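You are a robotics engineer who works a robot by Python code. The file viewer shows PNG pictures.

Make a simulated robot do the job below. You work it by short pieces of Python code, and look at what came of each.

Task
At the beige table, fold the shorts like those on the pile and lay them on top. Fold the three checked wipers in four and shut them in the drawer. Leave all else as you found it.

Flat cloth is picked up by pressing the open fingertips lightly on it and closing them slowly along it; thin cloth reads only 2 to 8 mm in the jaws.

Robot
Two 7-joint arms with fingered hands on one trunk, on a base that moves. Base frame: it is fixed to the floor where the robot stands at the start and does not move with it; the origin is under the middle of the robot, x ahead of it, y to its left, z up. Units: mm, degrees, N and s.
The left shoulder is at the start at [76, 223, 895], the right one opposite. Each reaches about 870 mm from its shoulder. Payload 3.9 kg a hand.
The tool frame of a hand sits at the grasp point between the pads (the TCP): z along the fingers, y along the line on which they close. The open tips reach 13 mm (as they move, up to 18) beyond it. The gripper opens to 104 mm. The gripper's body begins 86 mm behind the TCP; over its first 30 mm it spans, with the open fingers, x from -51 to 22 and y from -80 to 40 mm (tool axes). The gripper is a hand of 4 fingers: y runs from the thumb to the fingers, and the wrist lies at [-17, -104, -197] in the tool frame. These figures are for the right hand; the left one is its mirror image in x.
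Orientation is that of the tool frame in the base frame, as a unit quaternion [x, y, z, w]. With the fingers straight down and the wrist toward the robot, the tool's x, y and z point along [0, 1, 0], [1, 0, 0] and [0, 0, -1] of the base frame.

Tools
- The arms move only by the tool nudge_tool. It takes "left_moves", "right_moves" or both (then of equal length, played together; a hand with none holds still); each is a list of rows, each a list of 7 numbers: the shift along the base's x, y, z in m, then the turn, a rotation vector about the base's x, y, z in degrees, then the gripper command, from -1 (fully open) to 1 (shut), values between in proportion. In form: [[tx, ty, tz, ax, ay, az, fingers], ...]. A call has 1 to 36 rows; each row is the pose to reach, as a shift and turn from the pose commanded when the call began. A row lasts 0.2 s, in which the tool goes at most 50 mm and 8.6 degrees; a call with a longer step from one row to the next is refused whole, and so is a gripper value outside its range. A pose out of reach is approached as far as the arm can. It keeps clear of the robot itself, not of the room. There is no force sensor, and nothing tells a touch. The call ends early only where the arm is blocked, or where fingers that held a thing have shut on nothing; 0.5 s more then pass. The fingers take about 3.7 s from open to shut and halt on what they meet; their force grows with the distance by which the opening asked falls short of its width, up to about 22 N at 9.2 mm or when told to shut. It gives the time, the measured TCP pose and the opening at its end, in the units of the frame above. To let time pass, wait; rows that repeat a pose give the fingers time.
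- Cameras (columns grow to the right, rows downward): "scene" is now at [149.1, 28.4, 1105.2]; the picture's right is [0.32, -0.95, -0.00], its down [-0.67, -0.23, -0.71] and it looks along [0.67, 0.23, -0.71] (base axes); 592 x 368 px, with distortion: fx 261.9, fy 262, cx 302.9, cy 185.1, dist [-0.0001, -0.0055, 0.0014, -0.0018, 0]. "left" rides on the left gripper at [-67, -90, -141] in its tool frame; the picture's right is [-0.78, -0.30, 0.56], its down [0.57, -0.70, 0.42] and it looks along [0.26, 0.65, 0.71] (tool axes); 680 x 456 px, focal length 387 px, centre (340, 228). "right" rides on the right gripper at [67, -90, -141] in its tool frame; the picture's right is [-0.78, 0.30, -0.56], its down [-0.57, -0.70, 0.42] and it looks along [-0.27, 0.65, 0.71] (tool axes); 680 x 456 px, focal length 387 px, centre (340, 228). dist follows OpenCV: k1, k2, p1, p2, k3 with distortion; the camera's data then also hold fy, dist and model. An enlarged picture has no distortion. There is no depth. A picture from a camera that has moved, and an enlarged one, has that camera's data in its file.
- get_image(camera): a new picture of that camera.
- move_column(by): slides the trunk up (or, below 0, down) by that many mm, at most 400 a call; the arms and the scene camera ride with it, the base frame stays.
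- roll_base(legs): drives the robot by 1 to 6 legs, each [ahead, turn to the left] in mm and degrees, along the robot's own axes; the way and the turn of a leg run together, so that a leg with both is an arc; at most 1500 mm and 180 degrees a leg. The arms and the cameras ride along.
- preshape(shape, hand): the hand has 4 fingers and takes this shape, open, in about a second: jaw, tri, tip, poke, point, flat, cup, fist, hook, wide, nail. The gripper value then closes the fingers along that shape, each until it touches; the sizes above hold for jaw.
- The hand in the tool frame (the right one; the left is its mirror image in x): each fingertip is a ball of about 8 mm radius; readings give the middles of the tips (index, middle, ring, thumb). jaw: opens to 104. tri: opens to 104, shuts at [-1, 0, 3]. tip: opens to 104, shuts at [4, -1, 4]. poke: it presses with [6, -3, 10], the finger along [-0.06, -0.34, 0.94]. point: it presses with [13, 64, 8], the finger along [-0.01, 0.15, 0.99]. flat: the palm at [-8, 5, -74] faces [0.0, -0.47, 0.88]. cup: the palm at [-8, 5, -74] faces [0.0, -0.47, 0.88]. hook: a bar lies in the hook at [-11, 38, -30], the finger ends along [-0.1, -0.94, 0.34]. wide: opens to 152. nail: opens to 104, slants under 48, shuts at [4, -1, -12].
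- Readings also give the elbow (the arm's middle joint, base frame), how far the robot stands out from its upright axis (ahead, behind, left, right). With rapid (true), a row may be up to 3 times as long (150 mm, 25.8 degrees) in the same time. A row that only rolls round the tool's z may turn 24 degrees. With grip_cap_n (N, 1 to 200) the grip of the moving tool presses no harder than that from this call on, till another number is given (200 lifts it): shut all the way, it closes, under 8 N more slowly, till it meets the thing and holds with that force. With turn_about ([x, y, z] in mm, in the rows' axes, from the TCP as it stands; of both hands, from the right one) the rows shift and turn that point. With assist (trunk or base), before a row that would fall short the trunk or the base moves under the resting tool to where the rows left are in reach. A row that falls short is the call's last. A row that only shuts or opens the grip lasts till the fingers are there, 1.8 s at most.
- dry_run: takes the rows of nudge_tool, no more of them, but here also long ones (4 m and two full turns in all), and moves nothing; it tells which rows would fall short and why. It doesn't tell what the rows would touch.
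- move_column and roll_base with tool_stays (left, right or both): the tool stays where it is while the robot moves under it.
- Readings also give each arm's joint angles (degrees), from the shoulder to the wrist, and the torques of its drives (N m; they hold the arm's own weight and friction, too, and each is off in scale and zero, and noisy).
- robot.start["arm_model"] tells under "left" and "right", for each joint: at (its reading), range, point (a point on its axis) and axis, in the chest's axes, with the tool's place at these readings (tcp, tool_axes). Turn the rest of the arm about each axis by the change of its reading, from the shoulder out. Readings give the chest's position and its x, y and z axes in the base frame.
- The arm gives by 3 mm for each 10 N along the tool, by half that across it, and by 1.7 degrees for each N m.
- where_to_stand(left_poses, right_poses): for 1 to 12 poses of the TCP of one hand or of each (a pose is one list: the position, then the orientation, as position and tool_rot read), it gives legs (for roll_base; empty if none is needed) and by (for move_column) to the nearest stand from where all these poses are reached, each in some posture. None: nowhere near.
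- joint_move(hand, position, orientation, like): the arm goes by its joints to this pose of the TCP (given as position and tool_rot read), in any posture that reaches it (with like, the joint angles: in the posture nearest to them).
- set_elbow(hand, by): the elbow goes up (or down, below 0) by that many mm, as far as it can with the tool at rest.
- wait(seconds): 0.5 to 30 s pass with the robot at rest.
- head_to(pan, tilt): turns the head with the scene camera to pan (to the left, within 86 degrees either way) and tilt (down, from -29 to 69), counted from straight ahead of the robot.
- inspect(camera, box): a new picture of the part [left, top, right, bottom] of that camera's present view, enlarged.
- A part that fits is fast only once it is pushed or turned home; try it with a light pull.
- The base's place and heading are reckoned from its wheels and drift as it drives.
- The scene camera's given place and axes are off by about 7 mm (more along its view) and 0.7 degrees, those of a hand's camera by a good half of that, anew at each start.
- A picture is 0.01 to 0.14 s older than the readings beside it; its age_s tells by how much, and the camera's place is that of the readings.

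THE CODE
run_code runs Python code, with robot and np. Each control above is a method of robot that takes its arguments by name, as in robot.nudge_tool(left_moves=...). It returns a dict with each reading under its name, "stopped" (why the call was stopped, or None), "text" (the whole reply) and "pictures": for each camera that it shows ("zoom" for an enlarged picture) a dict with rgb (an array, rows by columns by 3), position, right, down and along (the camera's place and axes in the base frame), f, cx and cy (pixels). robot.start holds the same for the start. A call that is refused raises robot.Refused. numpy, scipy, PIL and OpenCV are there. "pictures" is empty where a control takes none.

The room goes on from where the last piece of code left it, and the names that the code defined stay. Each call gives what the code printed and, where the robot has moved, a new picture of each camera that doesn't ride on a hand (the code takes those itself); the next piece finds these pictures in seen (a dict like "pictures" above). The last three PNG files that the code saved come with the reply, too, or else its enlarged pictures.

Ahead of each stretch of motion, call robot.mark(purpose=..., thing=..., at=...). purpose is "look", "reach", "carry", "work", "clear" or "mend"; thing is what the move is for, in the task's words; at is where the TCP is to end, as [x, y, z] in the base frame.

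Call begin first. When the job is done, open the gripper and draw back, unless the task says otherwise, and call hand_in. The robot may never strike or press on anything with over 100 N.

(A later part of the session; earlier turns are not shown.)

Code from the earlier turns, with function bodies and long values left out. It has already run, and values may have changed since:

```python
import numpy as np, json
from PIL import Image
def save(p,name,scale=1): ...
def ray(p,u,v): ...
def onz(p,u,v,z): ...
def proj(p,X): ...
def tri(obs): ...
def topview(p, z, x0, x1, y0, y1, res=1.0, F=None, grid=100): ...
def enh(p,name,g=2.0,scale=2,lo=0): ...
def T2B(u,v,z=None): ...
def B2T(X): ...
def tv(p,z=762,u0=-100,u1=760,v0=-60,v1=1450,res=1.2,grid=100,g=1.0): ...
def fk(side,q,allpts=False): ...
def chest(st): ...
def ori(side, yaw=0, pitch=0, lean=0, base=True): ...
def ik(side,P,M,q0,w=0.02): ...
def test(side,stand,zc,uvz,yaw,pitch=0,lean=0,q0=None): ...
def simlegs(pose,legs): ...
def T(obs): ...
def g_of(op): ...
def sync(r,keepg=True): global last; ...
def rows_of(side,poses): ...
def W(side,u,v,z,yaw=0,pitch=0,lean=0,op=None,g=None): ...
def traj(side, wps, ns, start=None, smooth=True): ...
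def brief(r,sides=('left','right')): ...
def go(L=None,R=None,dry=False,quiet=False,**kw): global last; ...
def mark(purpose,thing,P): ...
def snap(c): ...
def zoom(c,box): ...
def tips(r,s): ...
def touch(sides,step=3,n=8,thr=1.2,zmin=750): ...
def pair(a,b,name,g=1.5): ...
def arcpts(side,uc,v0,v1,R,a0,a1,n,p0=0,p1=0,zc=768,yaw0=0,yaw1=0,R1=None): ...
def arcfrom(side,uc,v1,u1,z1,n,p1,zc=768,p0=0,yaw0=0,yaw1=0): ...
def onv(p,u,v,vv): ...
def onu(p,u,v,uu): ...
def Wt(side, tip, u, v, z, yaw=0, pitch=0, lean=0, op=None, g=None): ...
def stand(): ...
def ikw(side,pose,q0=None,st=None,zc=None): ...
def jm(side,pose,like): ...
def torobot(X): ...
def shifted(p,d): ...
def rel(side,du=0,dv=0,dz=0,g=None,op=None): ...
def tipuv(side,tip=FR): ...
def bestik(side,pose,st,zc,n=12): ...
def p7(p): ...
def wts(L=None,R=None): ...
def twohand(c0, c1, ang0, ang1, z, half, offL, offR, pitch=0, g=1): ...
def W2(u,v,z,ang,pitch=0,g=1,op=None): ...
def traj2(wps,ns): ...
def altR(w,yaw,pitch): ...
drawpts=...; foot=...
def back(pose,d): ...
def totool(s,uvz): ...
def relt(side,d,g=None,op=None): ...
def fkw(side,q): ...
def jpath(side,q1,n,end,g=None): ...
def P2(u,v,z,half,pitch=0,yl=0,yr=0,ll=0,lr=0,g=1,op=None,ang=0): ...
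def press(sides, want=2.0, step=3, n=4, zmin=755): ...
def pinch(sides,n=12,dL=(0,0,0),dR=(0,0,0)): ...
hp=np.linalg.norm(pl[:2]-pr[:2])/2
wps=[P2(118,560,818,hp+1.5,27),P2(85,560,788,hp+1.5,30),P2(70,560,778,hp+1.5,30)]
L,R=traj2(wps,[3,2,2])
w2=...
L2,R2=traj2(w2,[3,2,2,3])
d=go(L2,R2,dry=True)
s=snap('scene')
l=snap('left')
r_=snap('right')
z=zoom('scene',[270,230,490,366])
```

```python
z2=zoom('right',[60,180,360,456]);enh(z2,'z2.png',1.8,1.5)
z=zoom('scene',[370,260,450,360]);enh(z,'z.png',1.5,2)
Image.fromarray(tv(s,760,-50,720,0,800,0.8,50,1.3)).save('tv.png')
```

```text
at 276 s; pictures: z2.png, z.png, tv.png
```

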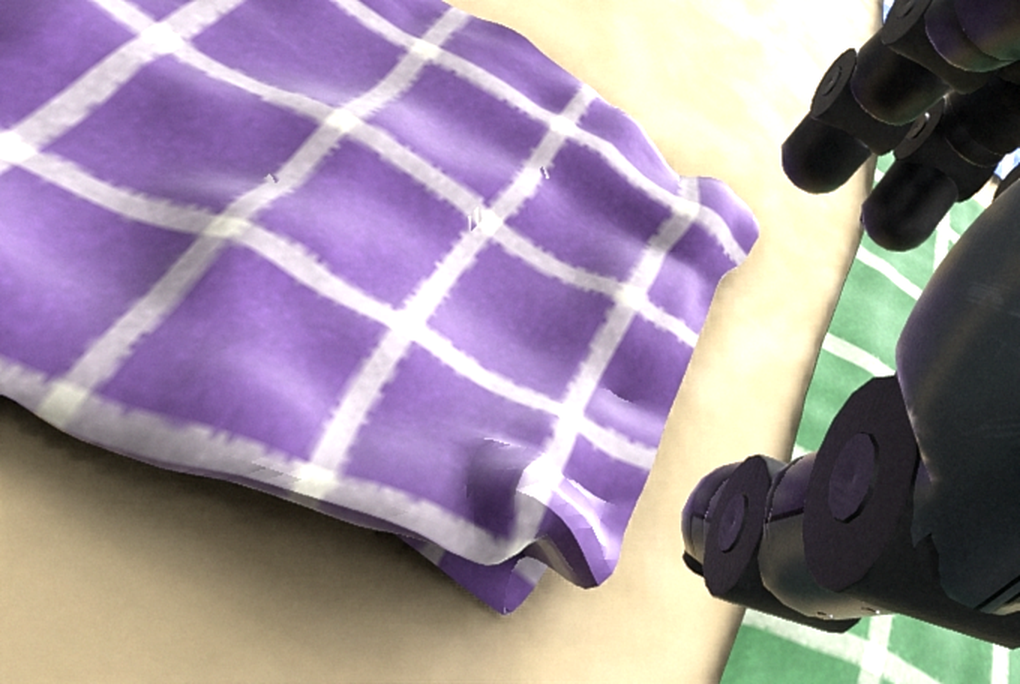

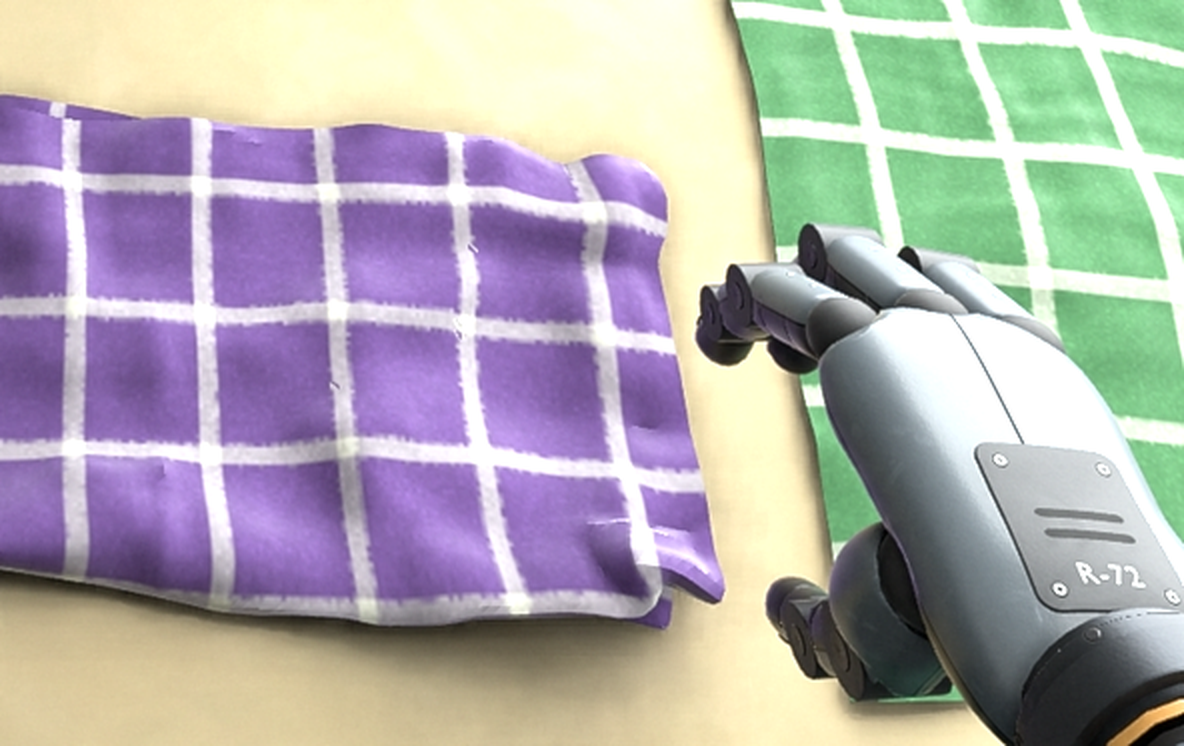

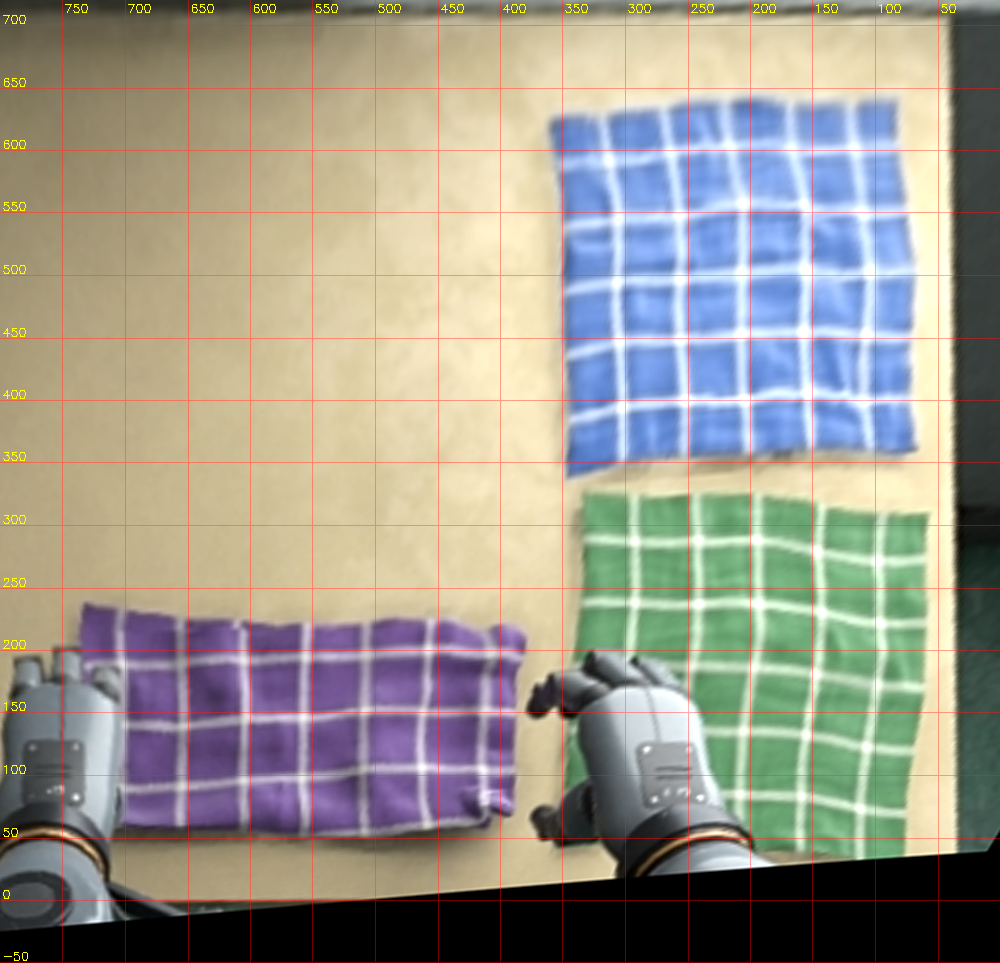

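```python
zs=zoom('scene',[285,245,445,360])
zr=zoom('right',[0,60,400,456]); 
a=tv(zs,760,20,260,360,760,0.5,50,1.4);b=tv(r_,756,20,260,360,760,0.5,50,1.6);c=tv(l,756,20,260,360,760,0.5,50,1.1)
Image.fromarray(np.vstack([a,b,c])).save('tv.png')
print(B2T(zs['position']),B2T(r_['position']),B2T(l['position']))
```

```text
[-137.34  682.9  1497.  ] [-50.01 470.75 984.5 ] [-48.5  646.92 985.4 ]
at 276 s; pictures: tv.png
```

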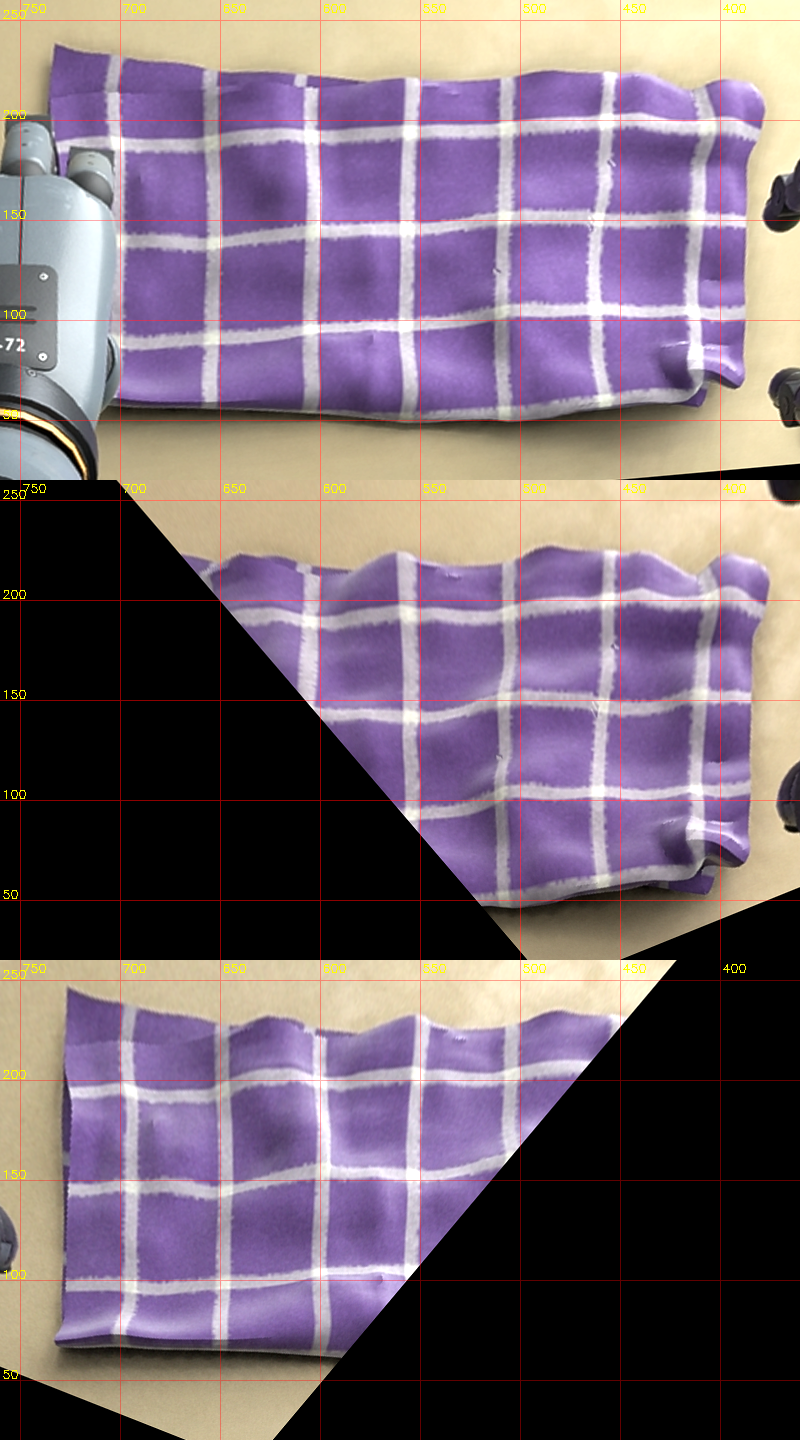

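```python
for nm,a,b in [('foldend',(600,585),(720,600)),('kink',(510,612),(668,627)),('bump',(540,475),(645,535)),('farX',(690,205),(593,215)),('X2',(632,293),(603,335)),('X3',(570,415),(625,473)),('X4',(408,325),(482,457)),('X5',(485,222),(465,325)),('X6',(228,225),(347,447)),('X7',(342,122),(335,310)),('fold460',(320,478),(517,603)),('fold510',(68,400),(368,607)),('X8',(565,128),(457,192))]:
    print(nm,T([(z2,*a,1.5),(z,*b,2)]))
```

```text
foldend (array([ 67.36, 388.99, 758.86]), array([0.7, 0.7]))
kink (array([ 64.33, 399.27, 733.18]), array([0., 0.]))
bump (array([ 83.41, 413.1 , 762.46]), array([1.3, 1.3]))
farX (array([194.64, 406.72, 762.6 ]), array([1.1, 1.1]))
X2 (array([151.54, 410.99, 758.37]), array([0.4, 0.4]))
X3 (array([105.18, 412.32, 756.75]), array([0.1, 0.1]))
X4 (array([107.04, 460.53, 752.84]), array([0.3, 0.3]))
X5 (array([154.38, 458.42, 747.62]), array([0.6, 0.6]))
X6 (array([104.34, 508.97, 756.33]), array([1., 1.]))
X7 (array([153.17, 507.47, 753.1 ]), array([0.9, 0.9]))
fold460 (array([ 59.94, 457.81, 758.68]), array([0.5, 0.5]))
fold510 (array([ 54.1 , 507.1 , 754.57]), array([1.8, 1.8]))
X8 (array([203.63, 454.62, 752.08]), array([0.1, 0.1]))
at 276 s; pictures: none, as the robot has not moved
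```

```python
pL=W('left',79,692,782,0,8,0,op=38);pR=W('right',71,478,786,0,15,0,op=38)
L=traj('left',[W('left',78,697,815,0,10,0,op=42),pL],[3,2]);R=traj('right',[W('right',71,465,820,0,15,0,op=42),pR],[3,2])
d=go(L,R,dry=True)
mark('mend','purple wiper',pR[0])
r=go(L,R)
l=snap('left');r_=snap('right')
pair(drawpts(l,foot('left',755)),drawpts(r_,foot('right',755)),'h.png',1.8)
print(B2T(tips(last,'left')[3]),B2T(tips(last,'left')[1]),B2T(tips(last,'right')[3]),B2T(tips(last,'right')[1]))
```

```text
every row is in reach
left fingertips at the last pose, as now bent (base frame): [[836.0, 567.0, 784.0], [841.0, 587.0, 785.0], [844.0, 608.0, 787.0], [770.0, 593.0, 776.0]]
right fingertips at the last pose, as now bent (base frame): [[781.0, 380.0, 792.0], [775.0, 360.0, 793.0], [770.0, 338.0, 797.0], [711.0, 386.0, 775.0]]
t 277.8 stopped None
left uvz [ 78.4  692.16 783.6 ] err [-0.54  0.3   1.6 ] aerr [0.06 0.23 0.43] op 39.5
   tips [[-9.2, 27.0, 4.1], [11.1, 27.5, 4.2], [31.4, 27.5, 0.7], [-0.3, -27.6, 2.0]] 
   q [1.4, 29.5, -72.7, 105.7, -36.8, -69.6, 87.1] tq [2.99, -2.18, 2.05, 7.78, -1.31, -0.01, 0.01] elb [-209.51 1015.26 1022.1 ]
right uvz [ 69.41 478.24 787.6 ] err [-1.49  0.62  1.6 ] aerr [0.16 0.08 0.12] op 38.9
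   tips [[9.7, 26.4, 4.1], [-11.1, 27.8, 4.3], [-32.6, 27.0, 0.6], [0.3, -27.5, 2.8]] 
   q [-17.5, 56.7, -54.7, 113.6, -52.1, -45.9, 103.2] tq [1.96, 7.37, 3.75, 6.84, -0.91, -0.1, -0.17] elb [-284.29  225.07 1114.9 ]
base [-299.17  674.95] 0.20000000000000107 chest z 1289.6
[ 51.33 691.66 777.89] [106.13 703.47 783.15] [ 43.55 478.52 777.83] [ 97.4  467.19 790.56]
at 278 s; pictures: scene, h.png
```

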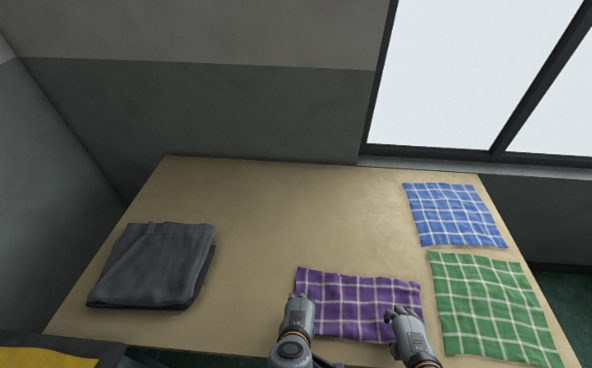

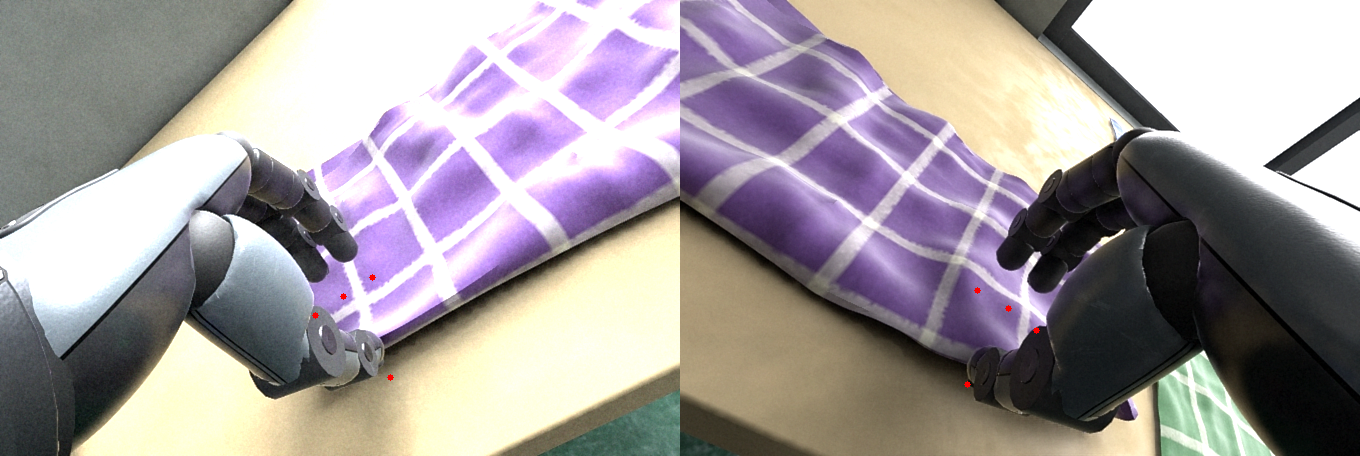

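```python
r=go([rel('left',0,0,-6),rel('left',0,0,-11)],[rel('right',0,0,-6),rel('right',0,0,-11)],quiet=True)
r=touch(['left','right'],step=3,n=4,thr=1.0,zmin=760)
l=snap('left');r_=snap('right')
pair(l,r_,'h.png',1.8)
```

```text
left cmd 768.0 e 2.0 tq [3.12, -2.71, 2.05, 7.24] tipz [4.3, 4.2, 1.3, 2.0] op 39.0
right cmd 772.0 e 2.4 tq [2.82, 7.33, 3.48, 6.52] tipz [4.1, 4.3, 0.6, 2.8] op 39.0
left cmd 765.0 e 2.2 tq [3.25, -2.08, 1.97, 7.27] tipz [4.3, 4.2, 1.3, 2.0] op 39.0
right cmd 769.0 e 2.0 tq [2.63, 6.77, 2.96, 6.4] tipz [4.1, 4.3, 0.6, 2.8] op 39.0
left cmd 762.0 e 5.4 tq [1.89, -0.48, 1.29, 4.86] tipz [4.3, 4.2, 1.3, 3.4] op 38.1
right cmd 766.0 e 4.9 tq [1.02, 7.35, 2.69, 4.02] tipz [4.1, 4.3, 0.6, 2.8] op 38.3
at 281 s; pictures: scene, h.png
```

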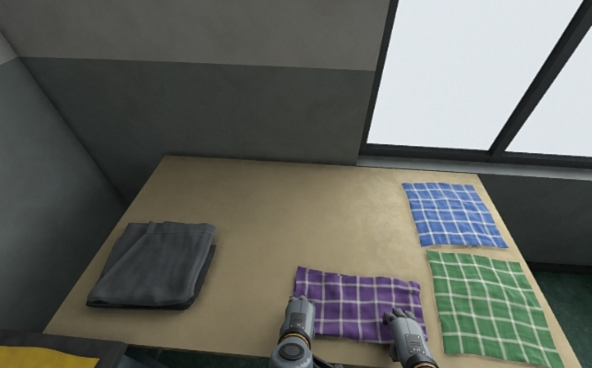

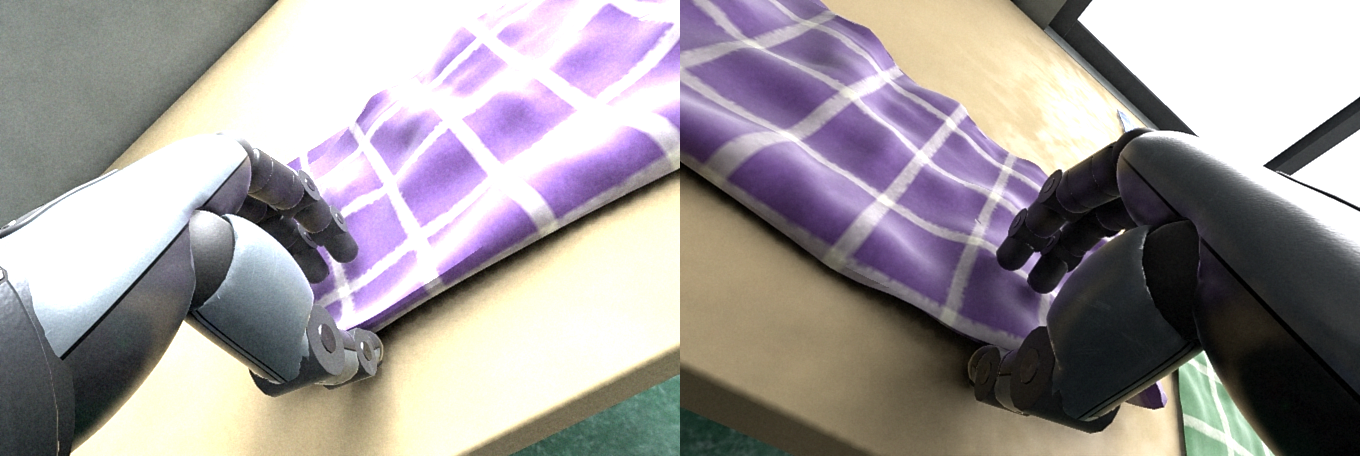

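```python
r=pinch(['left','right'],9,(0,0,0),(0,0,-1))
l=snap('left');r_=snap('right')
pair(l,r_,'h0.png',1.8)
```

```text
{'left': 7.9, 'right': 5.0}
at 285 s; pictures: scene, h0.png
```

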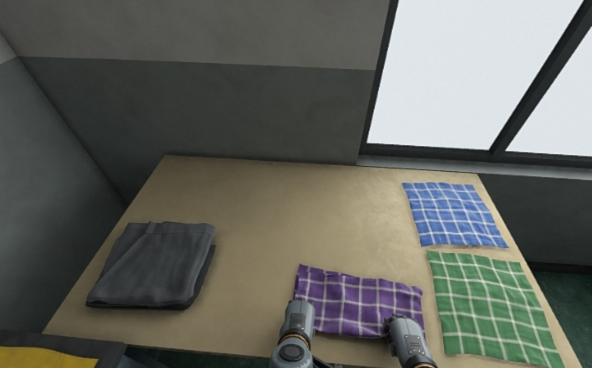

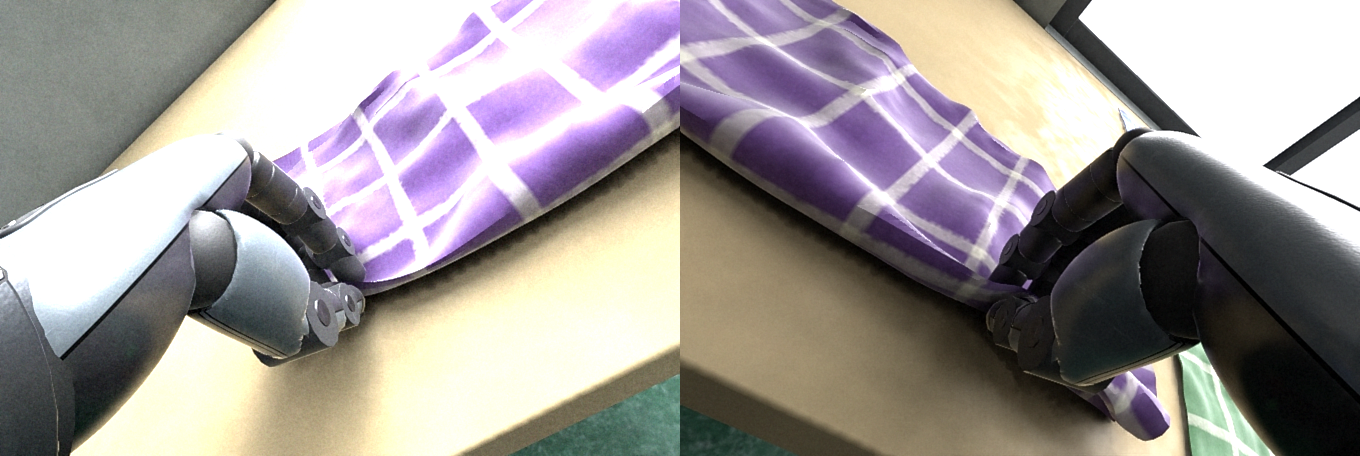

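```python
hp2=108
wps=[(W('left',85,692,800,0,8,0,g=1),W('right',80,477,802,0,13,0,g=1)),P2(110,585,880,hp2,5),P2(135,585,962,hp2,0)]
L,R=traj2(wps,[3,4,4])
d=go(L,R,dry=True)
for sd,i in (('left',0),('right',1)):
    q=last[sd+'_joint angles']
    for w in wps:
        o=ikw(sd,w[i],q);q=o[0];print(sd,o)
```

```text
every row is in reach
left fingertips at the last pose, as now bent (base frame): [[867.0, 562.0, 961.0], [873.0, 580.0, 961.0], [872.0, 600.0, 963.0], [855.0, 572.0, 964.0]]
right fingertips at the last pose, as now bent (base frame): [[819.0, 368.0, 960.0], [814.0, 349.0, 961.0], [805.0, 332.0, 964.0], [802.0, 365.0, 963.0]]
left (array([  4.,  30., -72., 108., -33., -71.,  84.]), 0.0, 0.0, array([-188., 1017., 1024.]))
left (array([  8.,  29., -66., 120., -22., -82.,  73.]), 0.0, 0.0, array([-162., 1015., 1027.]))
left (array([ 15.,  24., -57., 127.,  -8., -97.,  63.]), 0.0, 0.0, array([-120.,  989., 1029.]))
right (array([-14.,  58., -55., 117., -42., -48.,  96.]), 0.0, 0.0, array([-260.,  220., 1117.]))
right (array([ -4.,  67., -52., 133., -12., -59.,  82.]), 0.0, 0.0, array([-212.,  194., 1154.]))
right (array([ -9.,  45., -28., 141.,   6., -80.,  48.]), 0.1, 0.0, array([-234.,  259., 1070.]))
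at 285 s; pictures: scene
```

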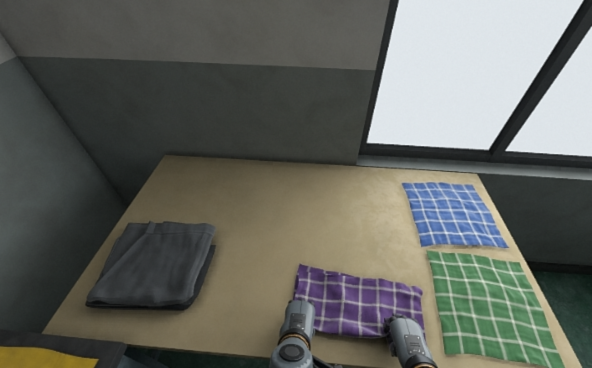

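```python
wps=[(W('left',85,692,800,0,8,0,g=1),W('right',80,477,802,0,13,0,g=1)),P2(115,585,880,hp2,8),P2(150,585,958,hp2,6)]
L,R=traj2(wps,[3,4,4])
mark('mend','purple wiper',wps[-1][1][0])
r=go(L,R)
s=snap('scene');l=snap('left');r_=snap('right')
pair(l,r_,'h.png',1.8)
z=zoom('scene',[270,210,490,346]);enh(z,'z.png',1.6,1.5)
```

```text
t 288.4 stopped None
left uvz [149.9 692.3 960.2] err [-0.26 -0.66  2.2 ] aerr [0.   0.21 0.12] op 7.7
   tips [[-7.1, 10.6, 3.5], [10.9, 12.3, 3.1], [29.7, 6.8, 0.6], [-0.6, -3.6, 0.5]] 
   q [13.6, 25.9, -60.3, 127.0, -16.0, -92.3, 65.6] tq [6.3, -1.98, 3.69, 7.07, -1.38, 0.12, -0.04] elb [-138.24  997.75 1027.  ]
right uvz [148.88 476.11 959.3 ] err [-1.3 -0.6  1.3] aerr [ 0.03 -0.2   0.29] op 4.8
   tips [[7.8, 9.7, 4.2], [-10.7, 9.6, 2.2], [-30.1, 5.1, 0.2], [1.6, -4.7, 0.8]] 
   q [0.7, 73.0, -44.4, 142.5, 1.1, -64.7, 77.6] tq [7.3, 8.0, 6.24, 4.99, -1.53, 0.01, -0.29] elb [-199.73  181.77 1183.  ]
base [-299.17  674.95] 0.20000000000000107 chest z 1289.0
at 289 s; pictures: scene, h.png, z.png
```

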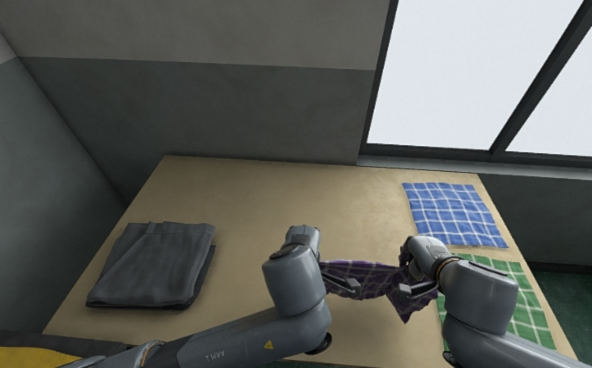

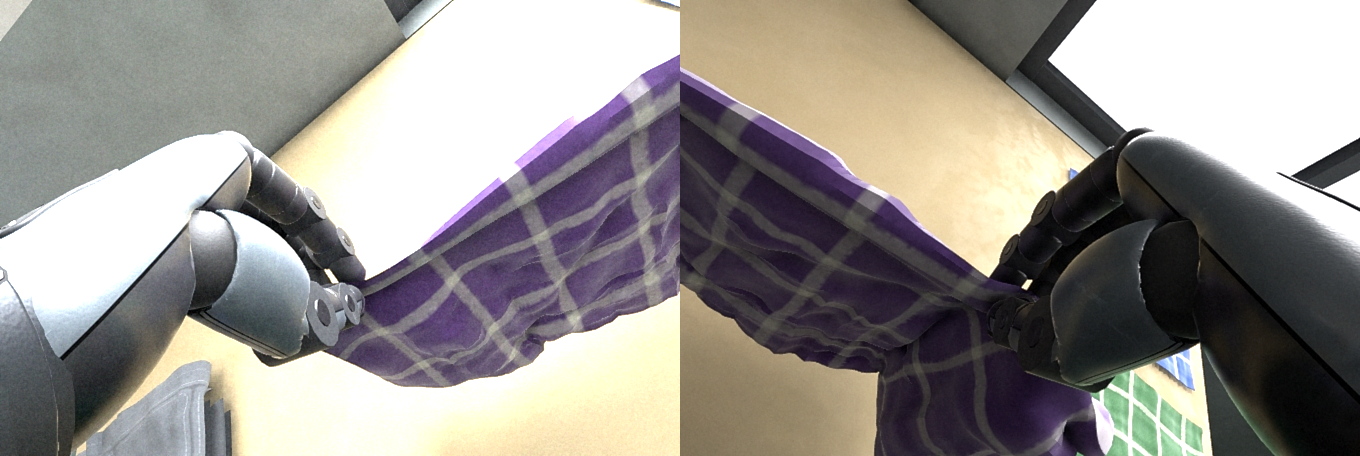

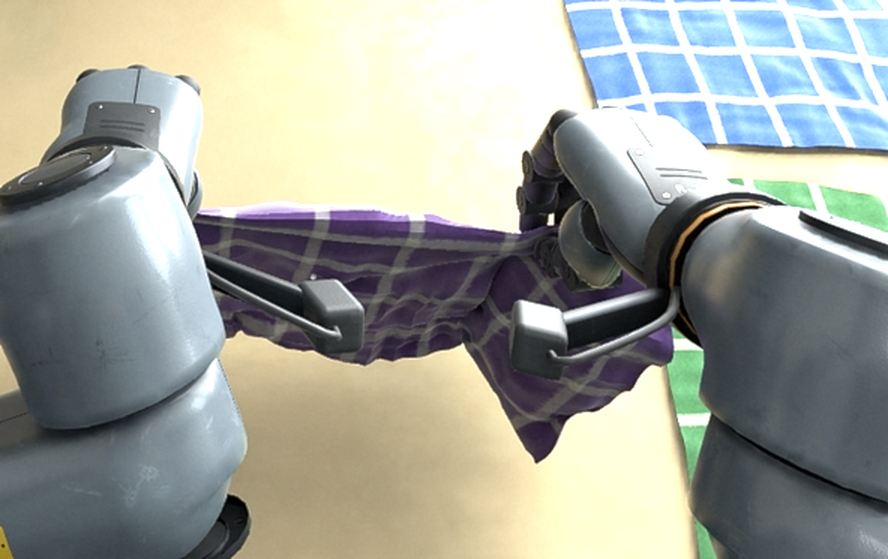

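```python
wps=[P2(158,588,925,hp2,5),P2(195,590,888,hp2,2),P2(255,592,832,hp2,-4),P2(312,592,788,hp2,-10),P2(335,592,776,hp2,-12)]
L,R=traj2(wps,[2,3,4,4,2])
d=go(L,R,dry=True)
for sd,i in (('left',0),('right',1)):
    q=last[sd+'_joint angles']
    for w in wps:
        o=ikw(sd,w[i],q);q=o[0];print(sd,o)
if d['text'].startswith('every'):
    mark('work','purple wiper',wps[-1][1][0])
    r=go(L,R)
s=snap('scene');l=snap('left');r_=snap('right')
pair(l,r_,'h.png',1.5)
z=zoom('scene',[270,200,490,336]);enh(z,'z.png',1.4,1.5)
```

```text
every row is in reach
left fingertips at the last pose, as now bent (base frame): [[1063.0, 522.0, 772.0], [1068.0, 540.0, 772.0], [1068.0, 559.0, 775.0], [1051.0, 532.0, 779.0]]
right fingertips at the last pose, as now bent (base frame): [[1013.0, 327.0, 772.0], [1009.0, 309.0, 773.0], [1000.0, 292.0, 777.0], [998.0, 324.0, 778.0]]
left (array([ 14.,  27., -59., 121., -14., -86.,  66.]), 0.0, 0.0, array([-129., 1001., 1030.]))
left (array([ 17.,  25., -57., 111.,  -8., -80.,  66.]), 0.0, 0.0, array([-112.,  992., 1034.]))
left (array([ 25.,  20., -54.,  92.,   2., -72.,  62.]), 0.0, 0.0, array([ -72.,  966., 1044.]))
left (array([ 35.,  13., -53.,  68.,  13., -63.,  56.]), 0.0, 0.0, array([ -27.,  922., 1066.]))
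left (array([ 40.,   9., -53.,  56.,  18., -59.,  53.]), 0.0, 0.0, array([  -8.,  898., 1081.]))
right (array([  5.,  67., -48., 135.,   1., -64.,  76.]), 0.0, 0.0, array([-178.,  196., 1157.]))
right (array([ 12.,  61., -51., 124.,   6., -62.,  72.]), 0.0, 0.0, array([-149.,  214., 1135.]))
right (array([ 22.,  51., -55., 104.,  17., -58.,  64.]), 0.0, 0.0, array([ -96.,  252., 1113.]))
right (array([ 32.,  40., -57.,  82.,  29., -54.,  54.]), 0.0, 0.0, array([ -43.,  301., 1106.]))
right (array([ 37.,  36., -58.,  72.,  34., -52.,  49.]), 0.0, 0.0, array([ -22.,  325., 1107.]))
t 293.9 stopped None
left uvz [335.08 699.87 777.  ] err [ 0.04 -0.14  1.  ] aerr [0.26 0.23 0.37] op 7.6
   tips [[-7.1, 10.6, 3.5], [10.9, 12.3, 3.1], [29.7, 6.8, 0.6], [-0.6, -3.6, 0.5]] 
   q [37.7, 10.1, -51.7, 60.6, 15.6, -61.6, 53.9] tq [13.62, -0.54, 4.12, 5.97, -1.14, 0.08, -0.06] elb [ -23.87  904.38 1070.1 ]
right uvz [334.41 483.46 776.7 ] err [-0.7  -0.39  0.7 ] aerr [ 0.28 -0.18  0.2 ] op 4.8
   tips [[7.8, 9.7, 4.2], [-10.7, 9.6, 2.2], [-30.1, 5.1, 0.2], [1.6, -4.7, 0.8]] 
   q [35.5, 38.3, -59.3, 76.4, 32.7, -52.2, 51.9] tq [15.5, 7.68, 7.4, 3.9, -1.24, 0.19, -0.21] elb [ -37.    312.22 1106.  ]
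base [-299.17  674.95] 0.20000000000000107 chest z 1289.1
at 294 s; pictures: scene, h.png, z.png
```

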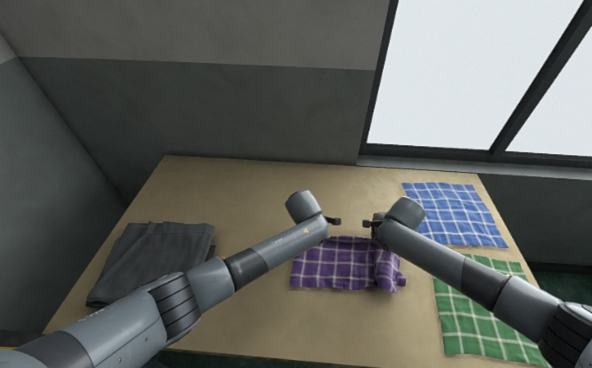

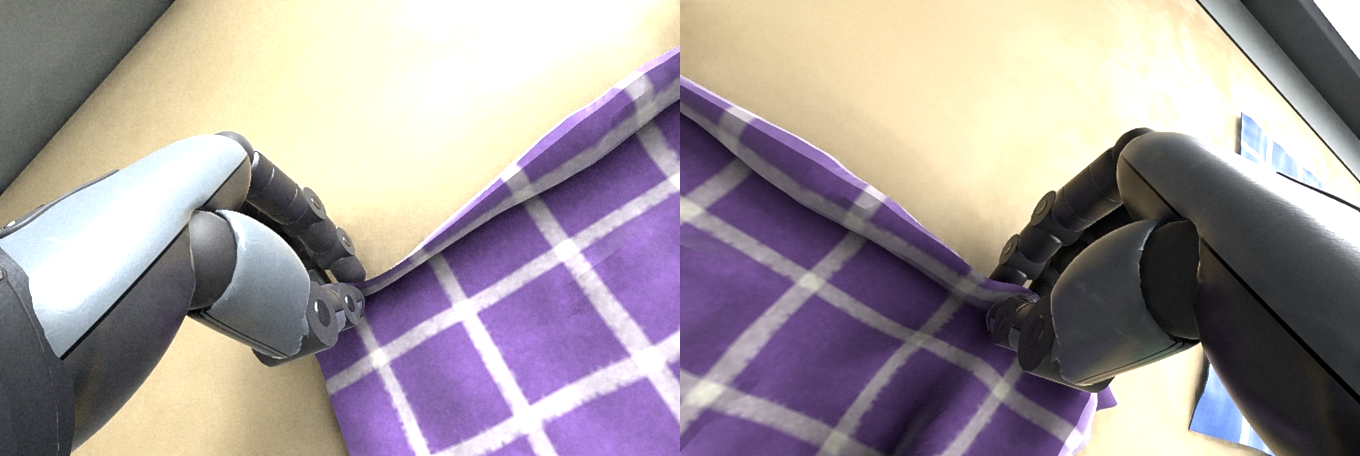

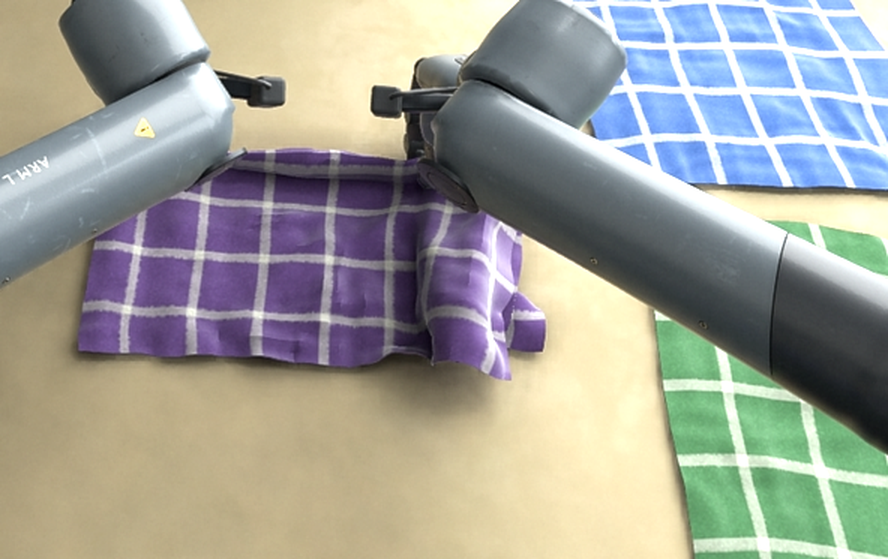

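```python
w2=[P2(336,592,777,hp2,-12,op=26),P2(362,592,782,hp2,-10,op=30),P2(368,592,815,hp2+5,-3,op=42),P2(345,592,875,hp2+45,8,op=54)]
L2,R2=traj2(w2,[3,2,2,3])
d=go(L2,R2,dry=True)
if d['text'].startswith('every'):
    mark('clear','purple wiper',w2[-1][1][0])
    r=go(L2,R2)
s=snap('scene');l=snap('left');r_=snap('right')
pair(l,r_,'h.png',1.5)
z=zoom('scene',[270,200,460,318]);enh(z,'z.png',1.4,1.5)
```

```text
every row is in reach
left fingertips at the last pose, as now bent (base frame): [[1084.0, 563.0, 875.0], [1090.0, 581.0, 875.0], [1089.0, 601.0, 877.0], [1071.0, 573.0, 876.0]]
right fingertips at the last pose, as now bent (base frame): [[1014.0, 281.0, 874.0], [1009.0, 263.0, 875.0], [999.0, 245.0, 877.0], [997.0, 278.0, 875.0]]
t 298.2 stopped None
left uvz [343.64 744.98 876.7 ] err [-1.33  0.31  1.7 ] aerr [0.07 0.23 0.27] op 52.5
   tips [[-10.4, 33.8, 3.9], [10.7, 34.3, 3.9], [31.7, 34.0, 0.8], [0.1, -36.2, 2.5]] 
   q [27.6, 25.1, -50.0, 90.0, -2.3, -62.6, 62.4] tq [12.03, 0.27, 5.31, 6.67, -1.22, 0.29, -0.02] elb [ -64.71  987.88 1057.2 ]
right uvz [342.47 438.59 877.4 ] err [-2.56  0.2   2.4 ] aerr [ 0.03 -0.09  0.27] op 52.1
   tips [[10.4, 34.0, 3.9], [-11.5, 35.6, 4.7], [-32.1, 33.4, 0.2], [-0.3, -35.8, 3.2]] 
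   q [24.0, 53.4, -50.5, 98.5, 11.5, -46.6, 64.7] tq [13.48, 9.12, 8.27, 4.6, -1.11, 0.34, -0.27] elb [ -97.24  242.67 1125.  ]
base [-299.17  674.95] 0.20000000000000107 chest z 1289.0
at 298 s; pictures: scene, h.png, z.png
```

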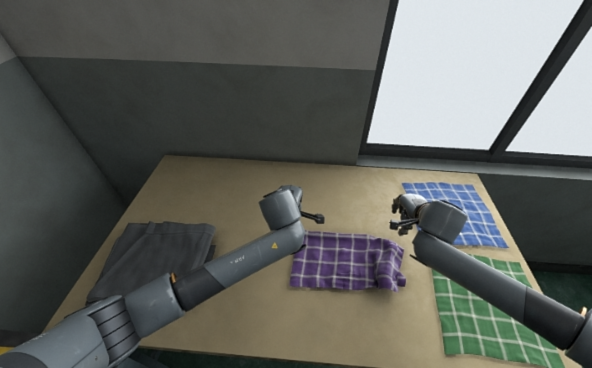

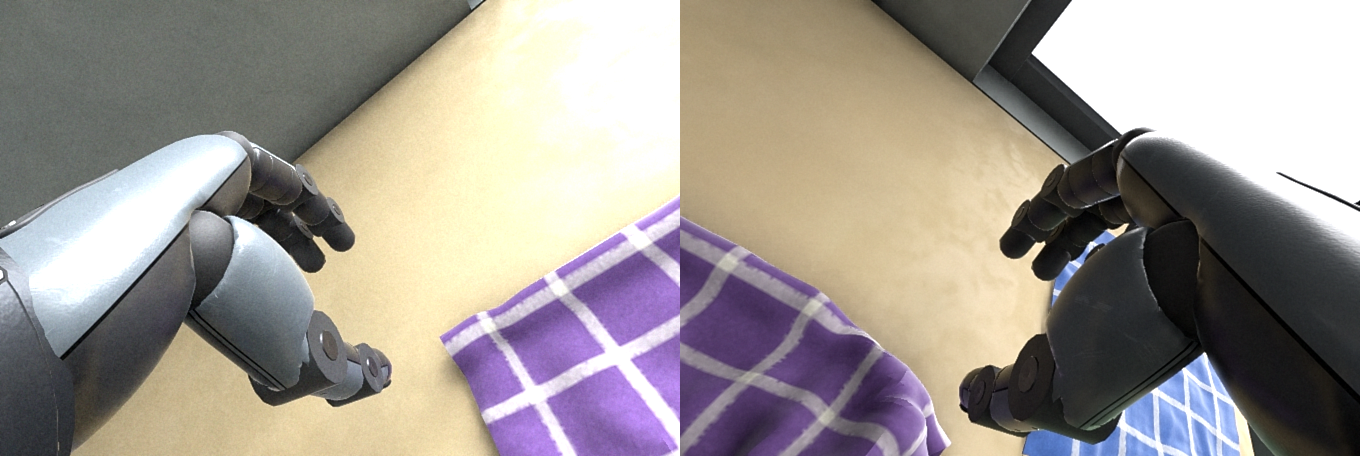

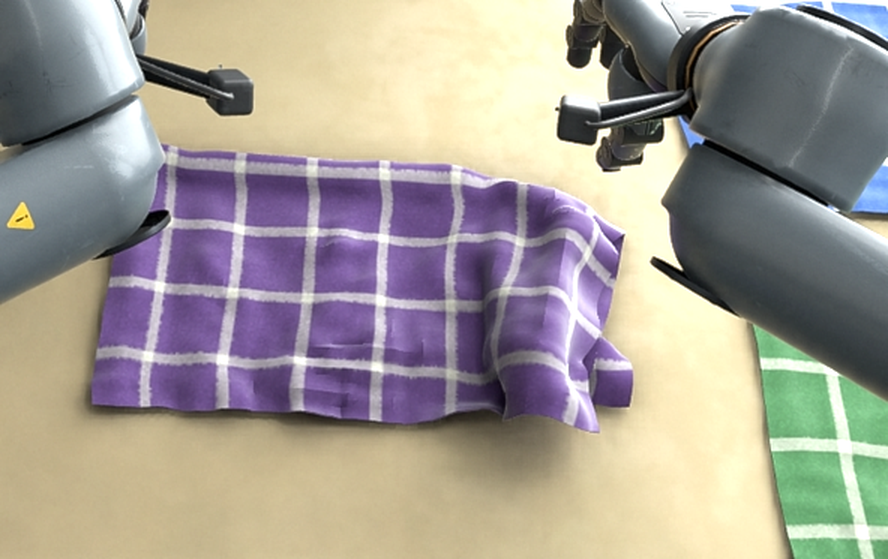

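```python
z=zoom('scene',[355,228,425,300]);enh(z,'z.png',1.6,2)
zs=zoom('scene',[280,220,430,305])
Image.fromarray(tv(zs,760,140,400,380,780,0.4,50,1.4)).save('tv.png')
```

```text
at 298 s; pictures: z.png, tv.png
```

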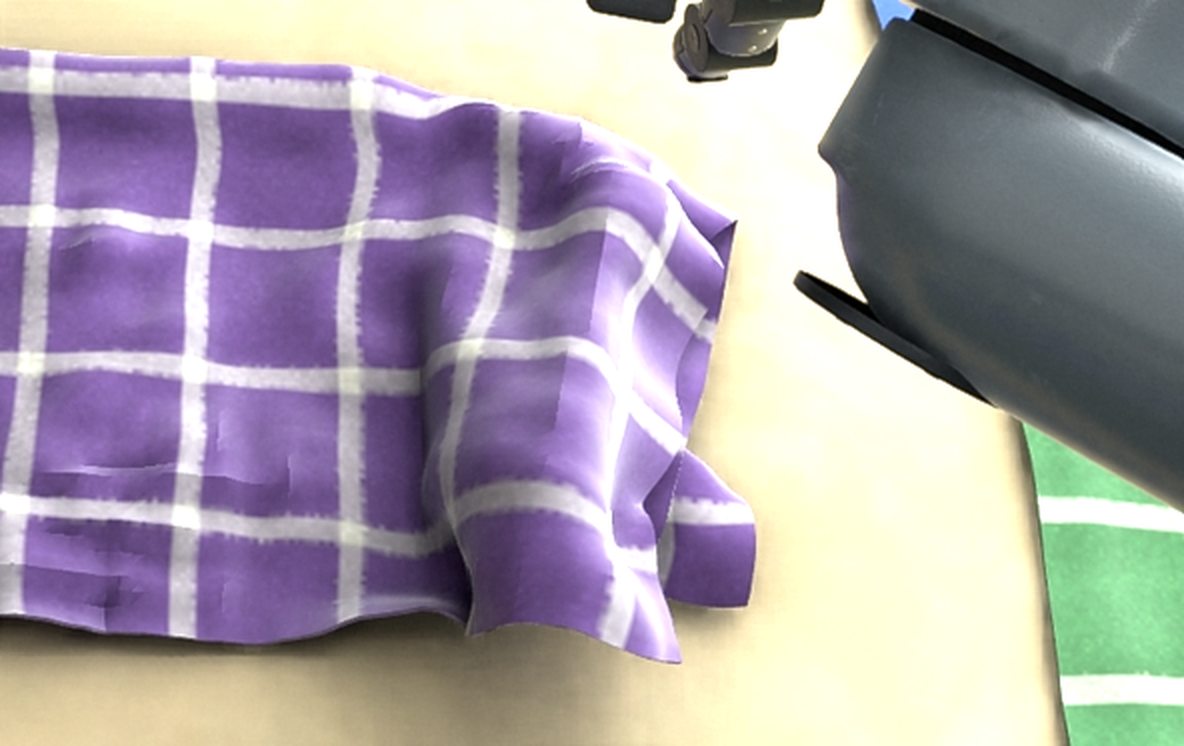

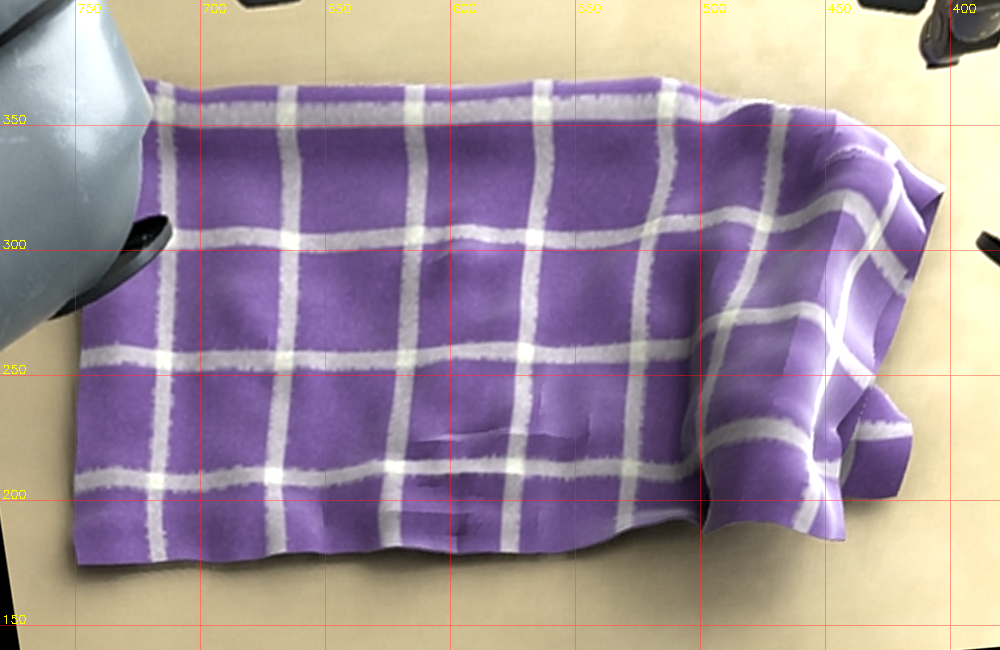

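```python
pL=W('left',275,726,768,0,0,0,op=60);pR=W('right',255,541,771,0,0,4,op=70)
L=traj('left',[W('left',290,730,820,0,3,0,op=58),W('left',275,726,782,0,0,0,op=60),pL],[3,2,2])
R=traj('right',[W('right',285,520,835,0,3,2,op=66),W('right',256,541,786,0,0,4,op=70),pR],[3,2,2])
d=go(L,R,dry=True)
mark('work','purple wiper',pR[0])
r=go(L,R)
press(['left'],want=3.0)
l=snap('left');r_=snap('right')
pair(l,r_,'h.png',1.5)
```

```text
every row is in reach
left fingertips at the last pose, as now bent (base frame): [[1033.0, 554.0, 766.0], [1038.0, 574.0, 766.0], [1043.0, 594.0, 769.0], [968.0, 580.0, 767.0]]
right fingertips at the last pose, as now bent (base frame): [[974.0, 398.0, 769.0], [970.0, 377.0, 768.0], [964.0, 357.0, 770.0], [903.0, 405.0, 770.0]]
t 300.7 stopped None
left uvz [274.11 726.18 769.5 ] err [-0.82  0.39  1.5 ] aerr [0.11 0.23 0.05] op 59.2
   tips [[-10.9, 37.1, 4.3], [10.8, 36.7, 4.0], [32.8, 38.0, 0.9], [-0.4, -37.8, 2.4]] 
   q [21.2, 20.9, -55.7, 82.4, -5.4, -58.4, 66.6] tq [10.72, -1.9, 4.13, 6.75, -1.19, 0.24, 0.01] elb [ -97.72  970.47 1033.1 ]
right uvz [253.69 540.15 772.6 ] err [-1.47 -0.51  1.6 ] aerr [ 0.15 -0.1  -0.2 ] op 70.2
   tips [[11.3, 41.6, 3.4], [-11.1, 42.9, 4.6], [-33.2, 43.1, 0.5], [-0.2, -44.4, 2.7]] 
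   q [17.5, 39.8, -57.7, 94.6, 1.0, -49.8, 72.4] tq [11.49, 5.62, 6.29, 5.87, -1.22, 0.32, -0.25] elb [-119.44  291.92 1066.  ]
base [-299.17  674.95] 0.20000000000000107 chest z 1288.6
left cmd z 764.8 meas 767.5
at 302 s; pictures: scene, h.png
```

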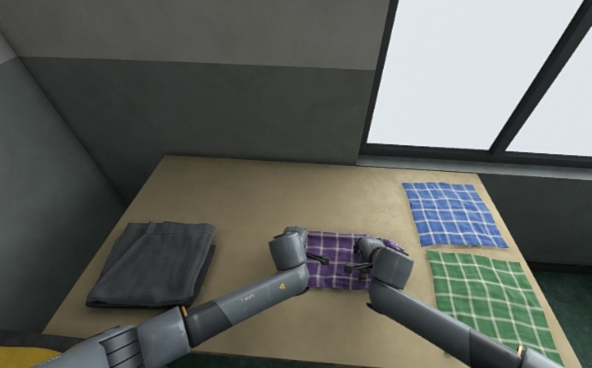

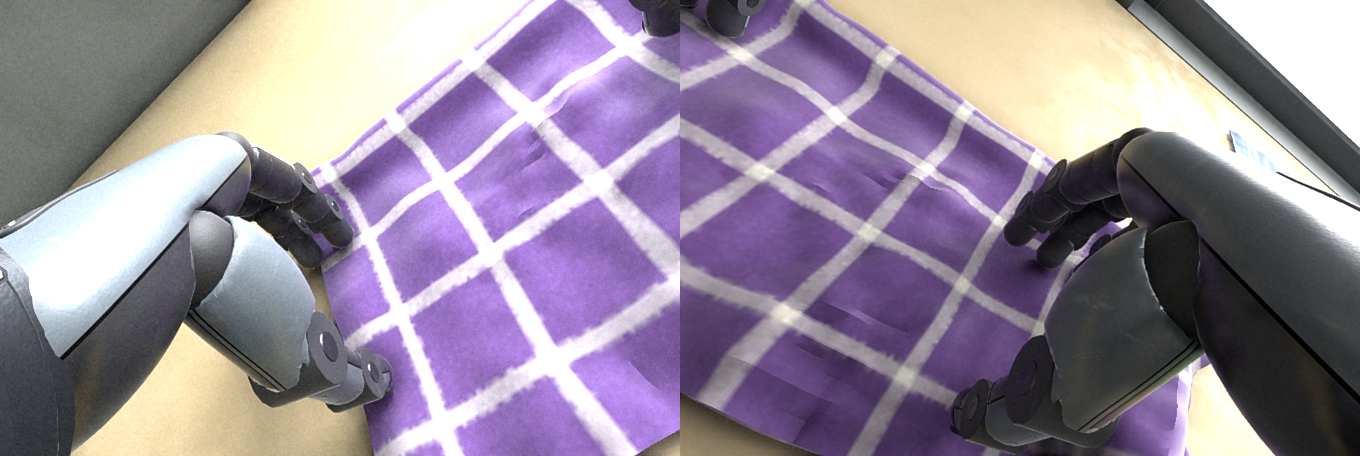

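```python
R=traj('right',[W('right',256,525,768,0,0,4,op=70),W('right',266,440,768,0,0,4,op=70),W('right',272,398,770,0,0,4,op=70),W('right',272,380,800,0,2,2,op=66),W('right',250,350,860,0,8,0,op=56)],[2,5,3,2,2])
L=[rel('left',0,0,-1)]*len(R)
d=go(L,R,dry=True)
mark('work','purple wiper',R[9][0])
r=go(L,R)
l=snap('left');r_=snap('right')
pair(l,r_,'h.png',1.5)
z=zoom('scene',[310,215,450,302]);enh(z,'z.png',1.5,1.8)
```

```text
every row is in reach
left fingertips at the last pose, as now bent (base frame): [[1036.0, 553.0, 761.0], [1041.0, 573.0, 761.0], [1047.0, 595.0, 764.0], [966.0, 580.0, 763.0]]
right fingertips at the last pose, as now bent (base frame): [[932.0, 212.0, 864.0], [928.0, 191.0, 864.0], [922.0, 170.0, 868.0], [846.0, 222.0, 852.0]]
t 306.2 stopped None
left uvz [274.35 725.62 767.2 ] err [-0.72 -0.21  3.4 ] aerr [ 0.07 -0.09  0.14] op 59.8
   tips [[-10.9, 37.1, 4.3], [10.8, 36.7, 4.0], [32.8, 38.0, 0.9], [0.4, -38.8, 2.4]] 
   q [21.2, 20.6, -55.9, 81.5, -5.9, -57.7, 67.0] tq [8.39, -1.04, 3.53, 5.56, -0.75, 0.06, 0.0] elb [ -97.15  968.55 1033.  ]
right uvz [247.43 349.65 861.6 ] err [-2.58  0.27  1.6 ] aerr [0.23 0.21 0.28] op 57.2
   tips [[10.3, 36.5, 4.0], [-11.2, 36.1, 4.4], [-33.7, 36.4, 0.0], [-0.2, -36.3, 3.5]] 
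   q [3.8, 70.1, -43.1, 109.4, 5.2, -34.7, 72.1] tq [9.21, 10.87, 7.99, 3.62, -0.97, 0.3, -0.22] elb [-187.7   186.86 1171.  ]
base [-299.17  674.95] 0.20000000000000107 chest z 1289.2
at 306 s; pictures: scene, h.png, z.png
```

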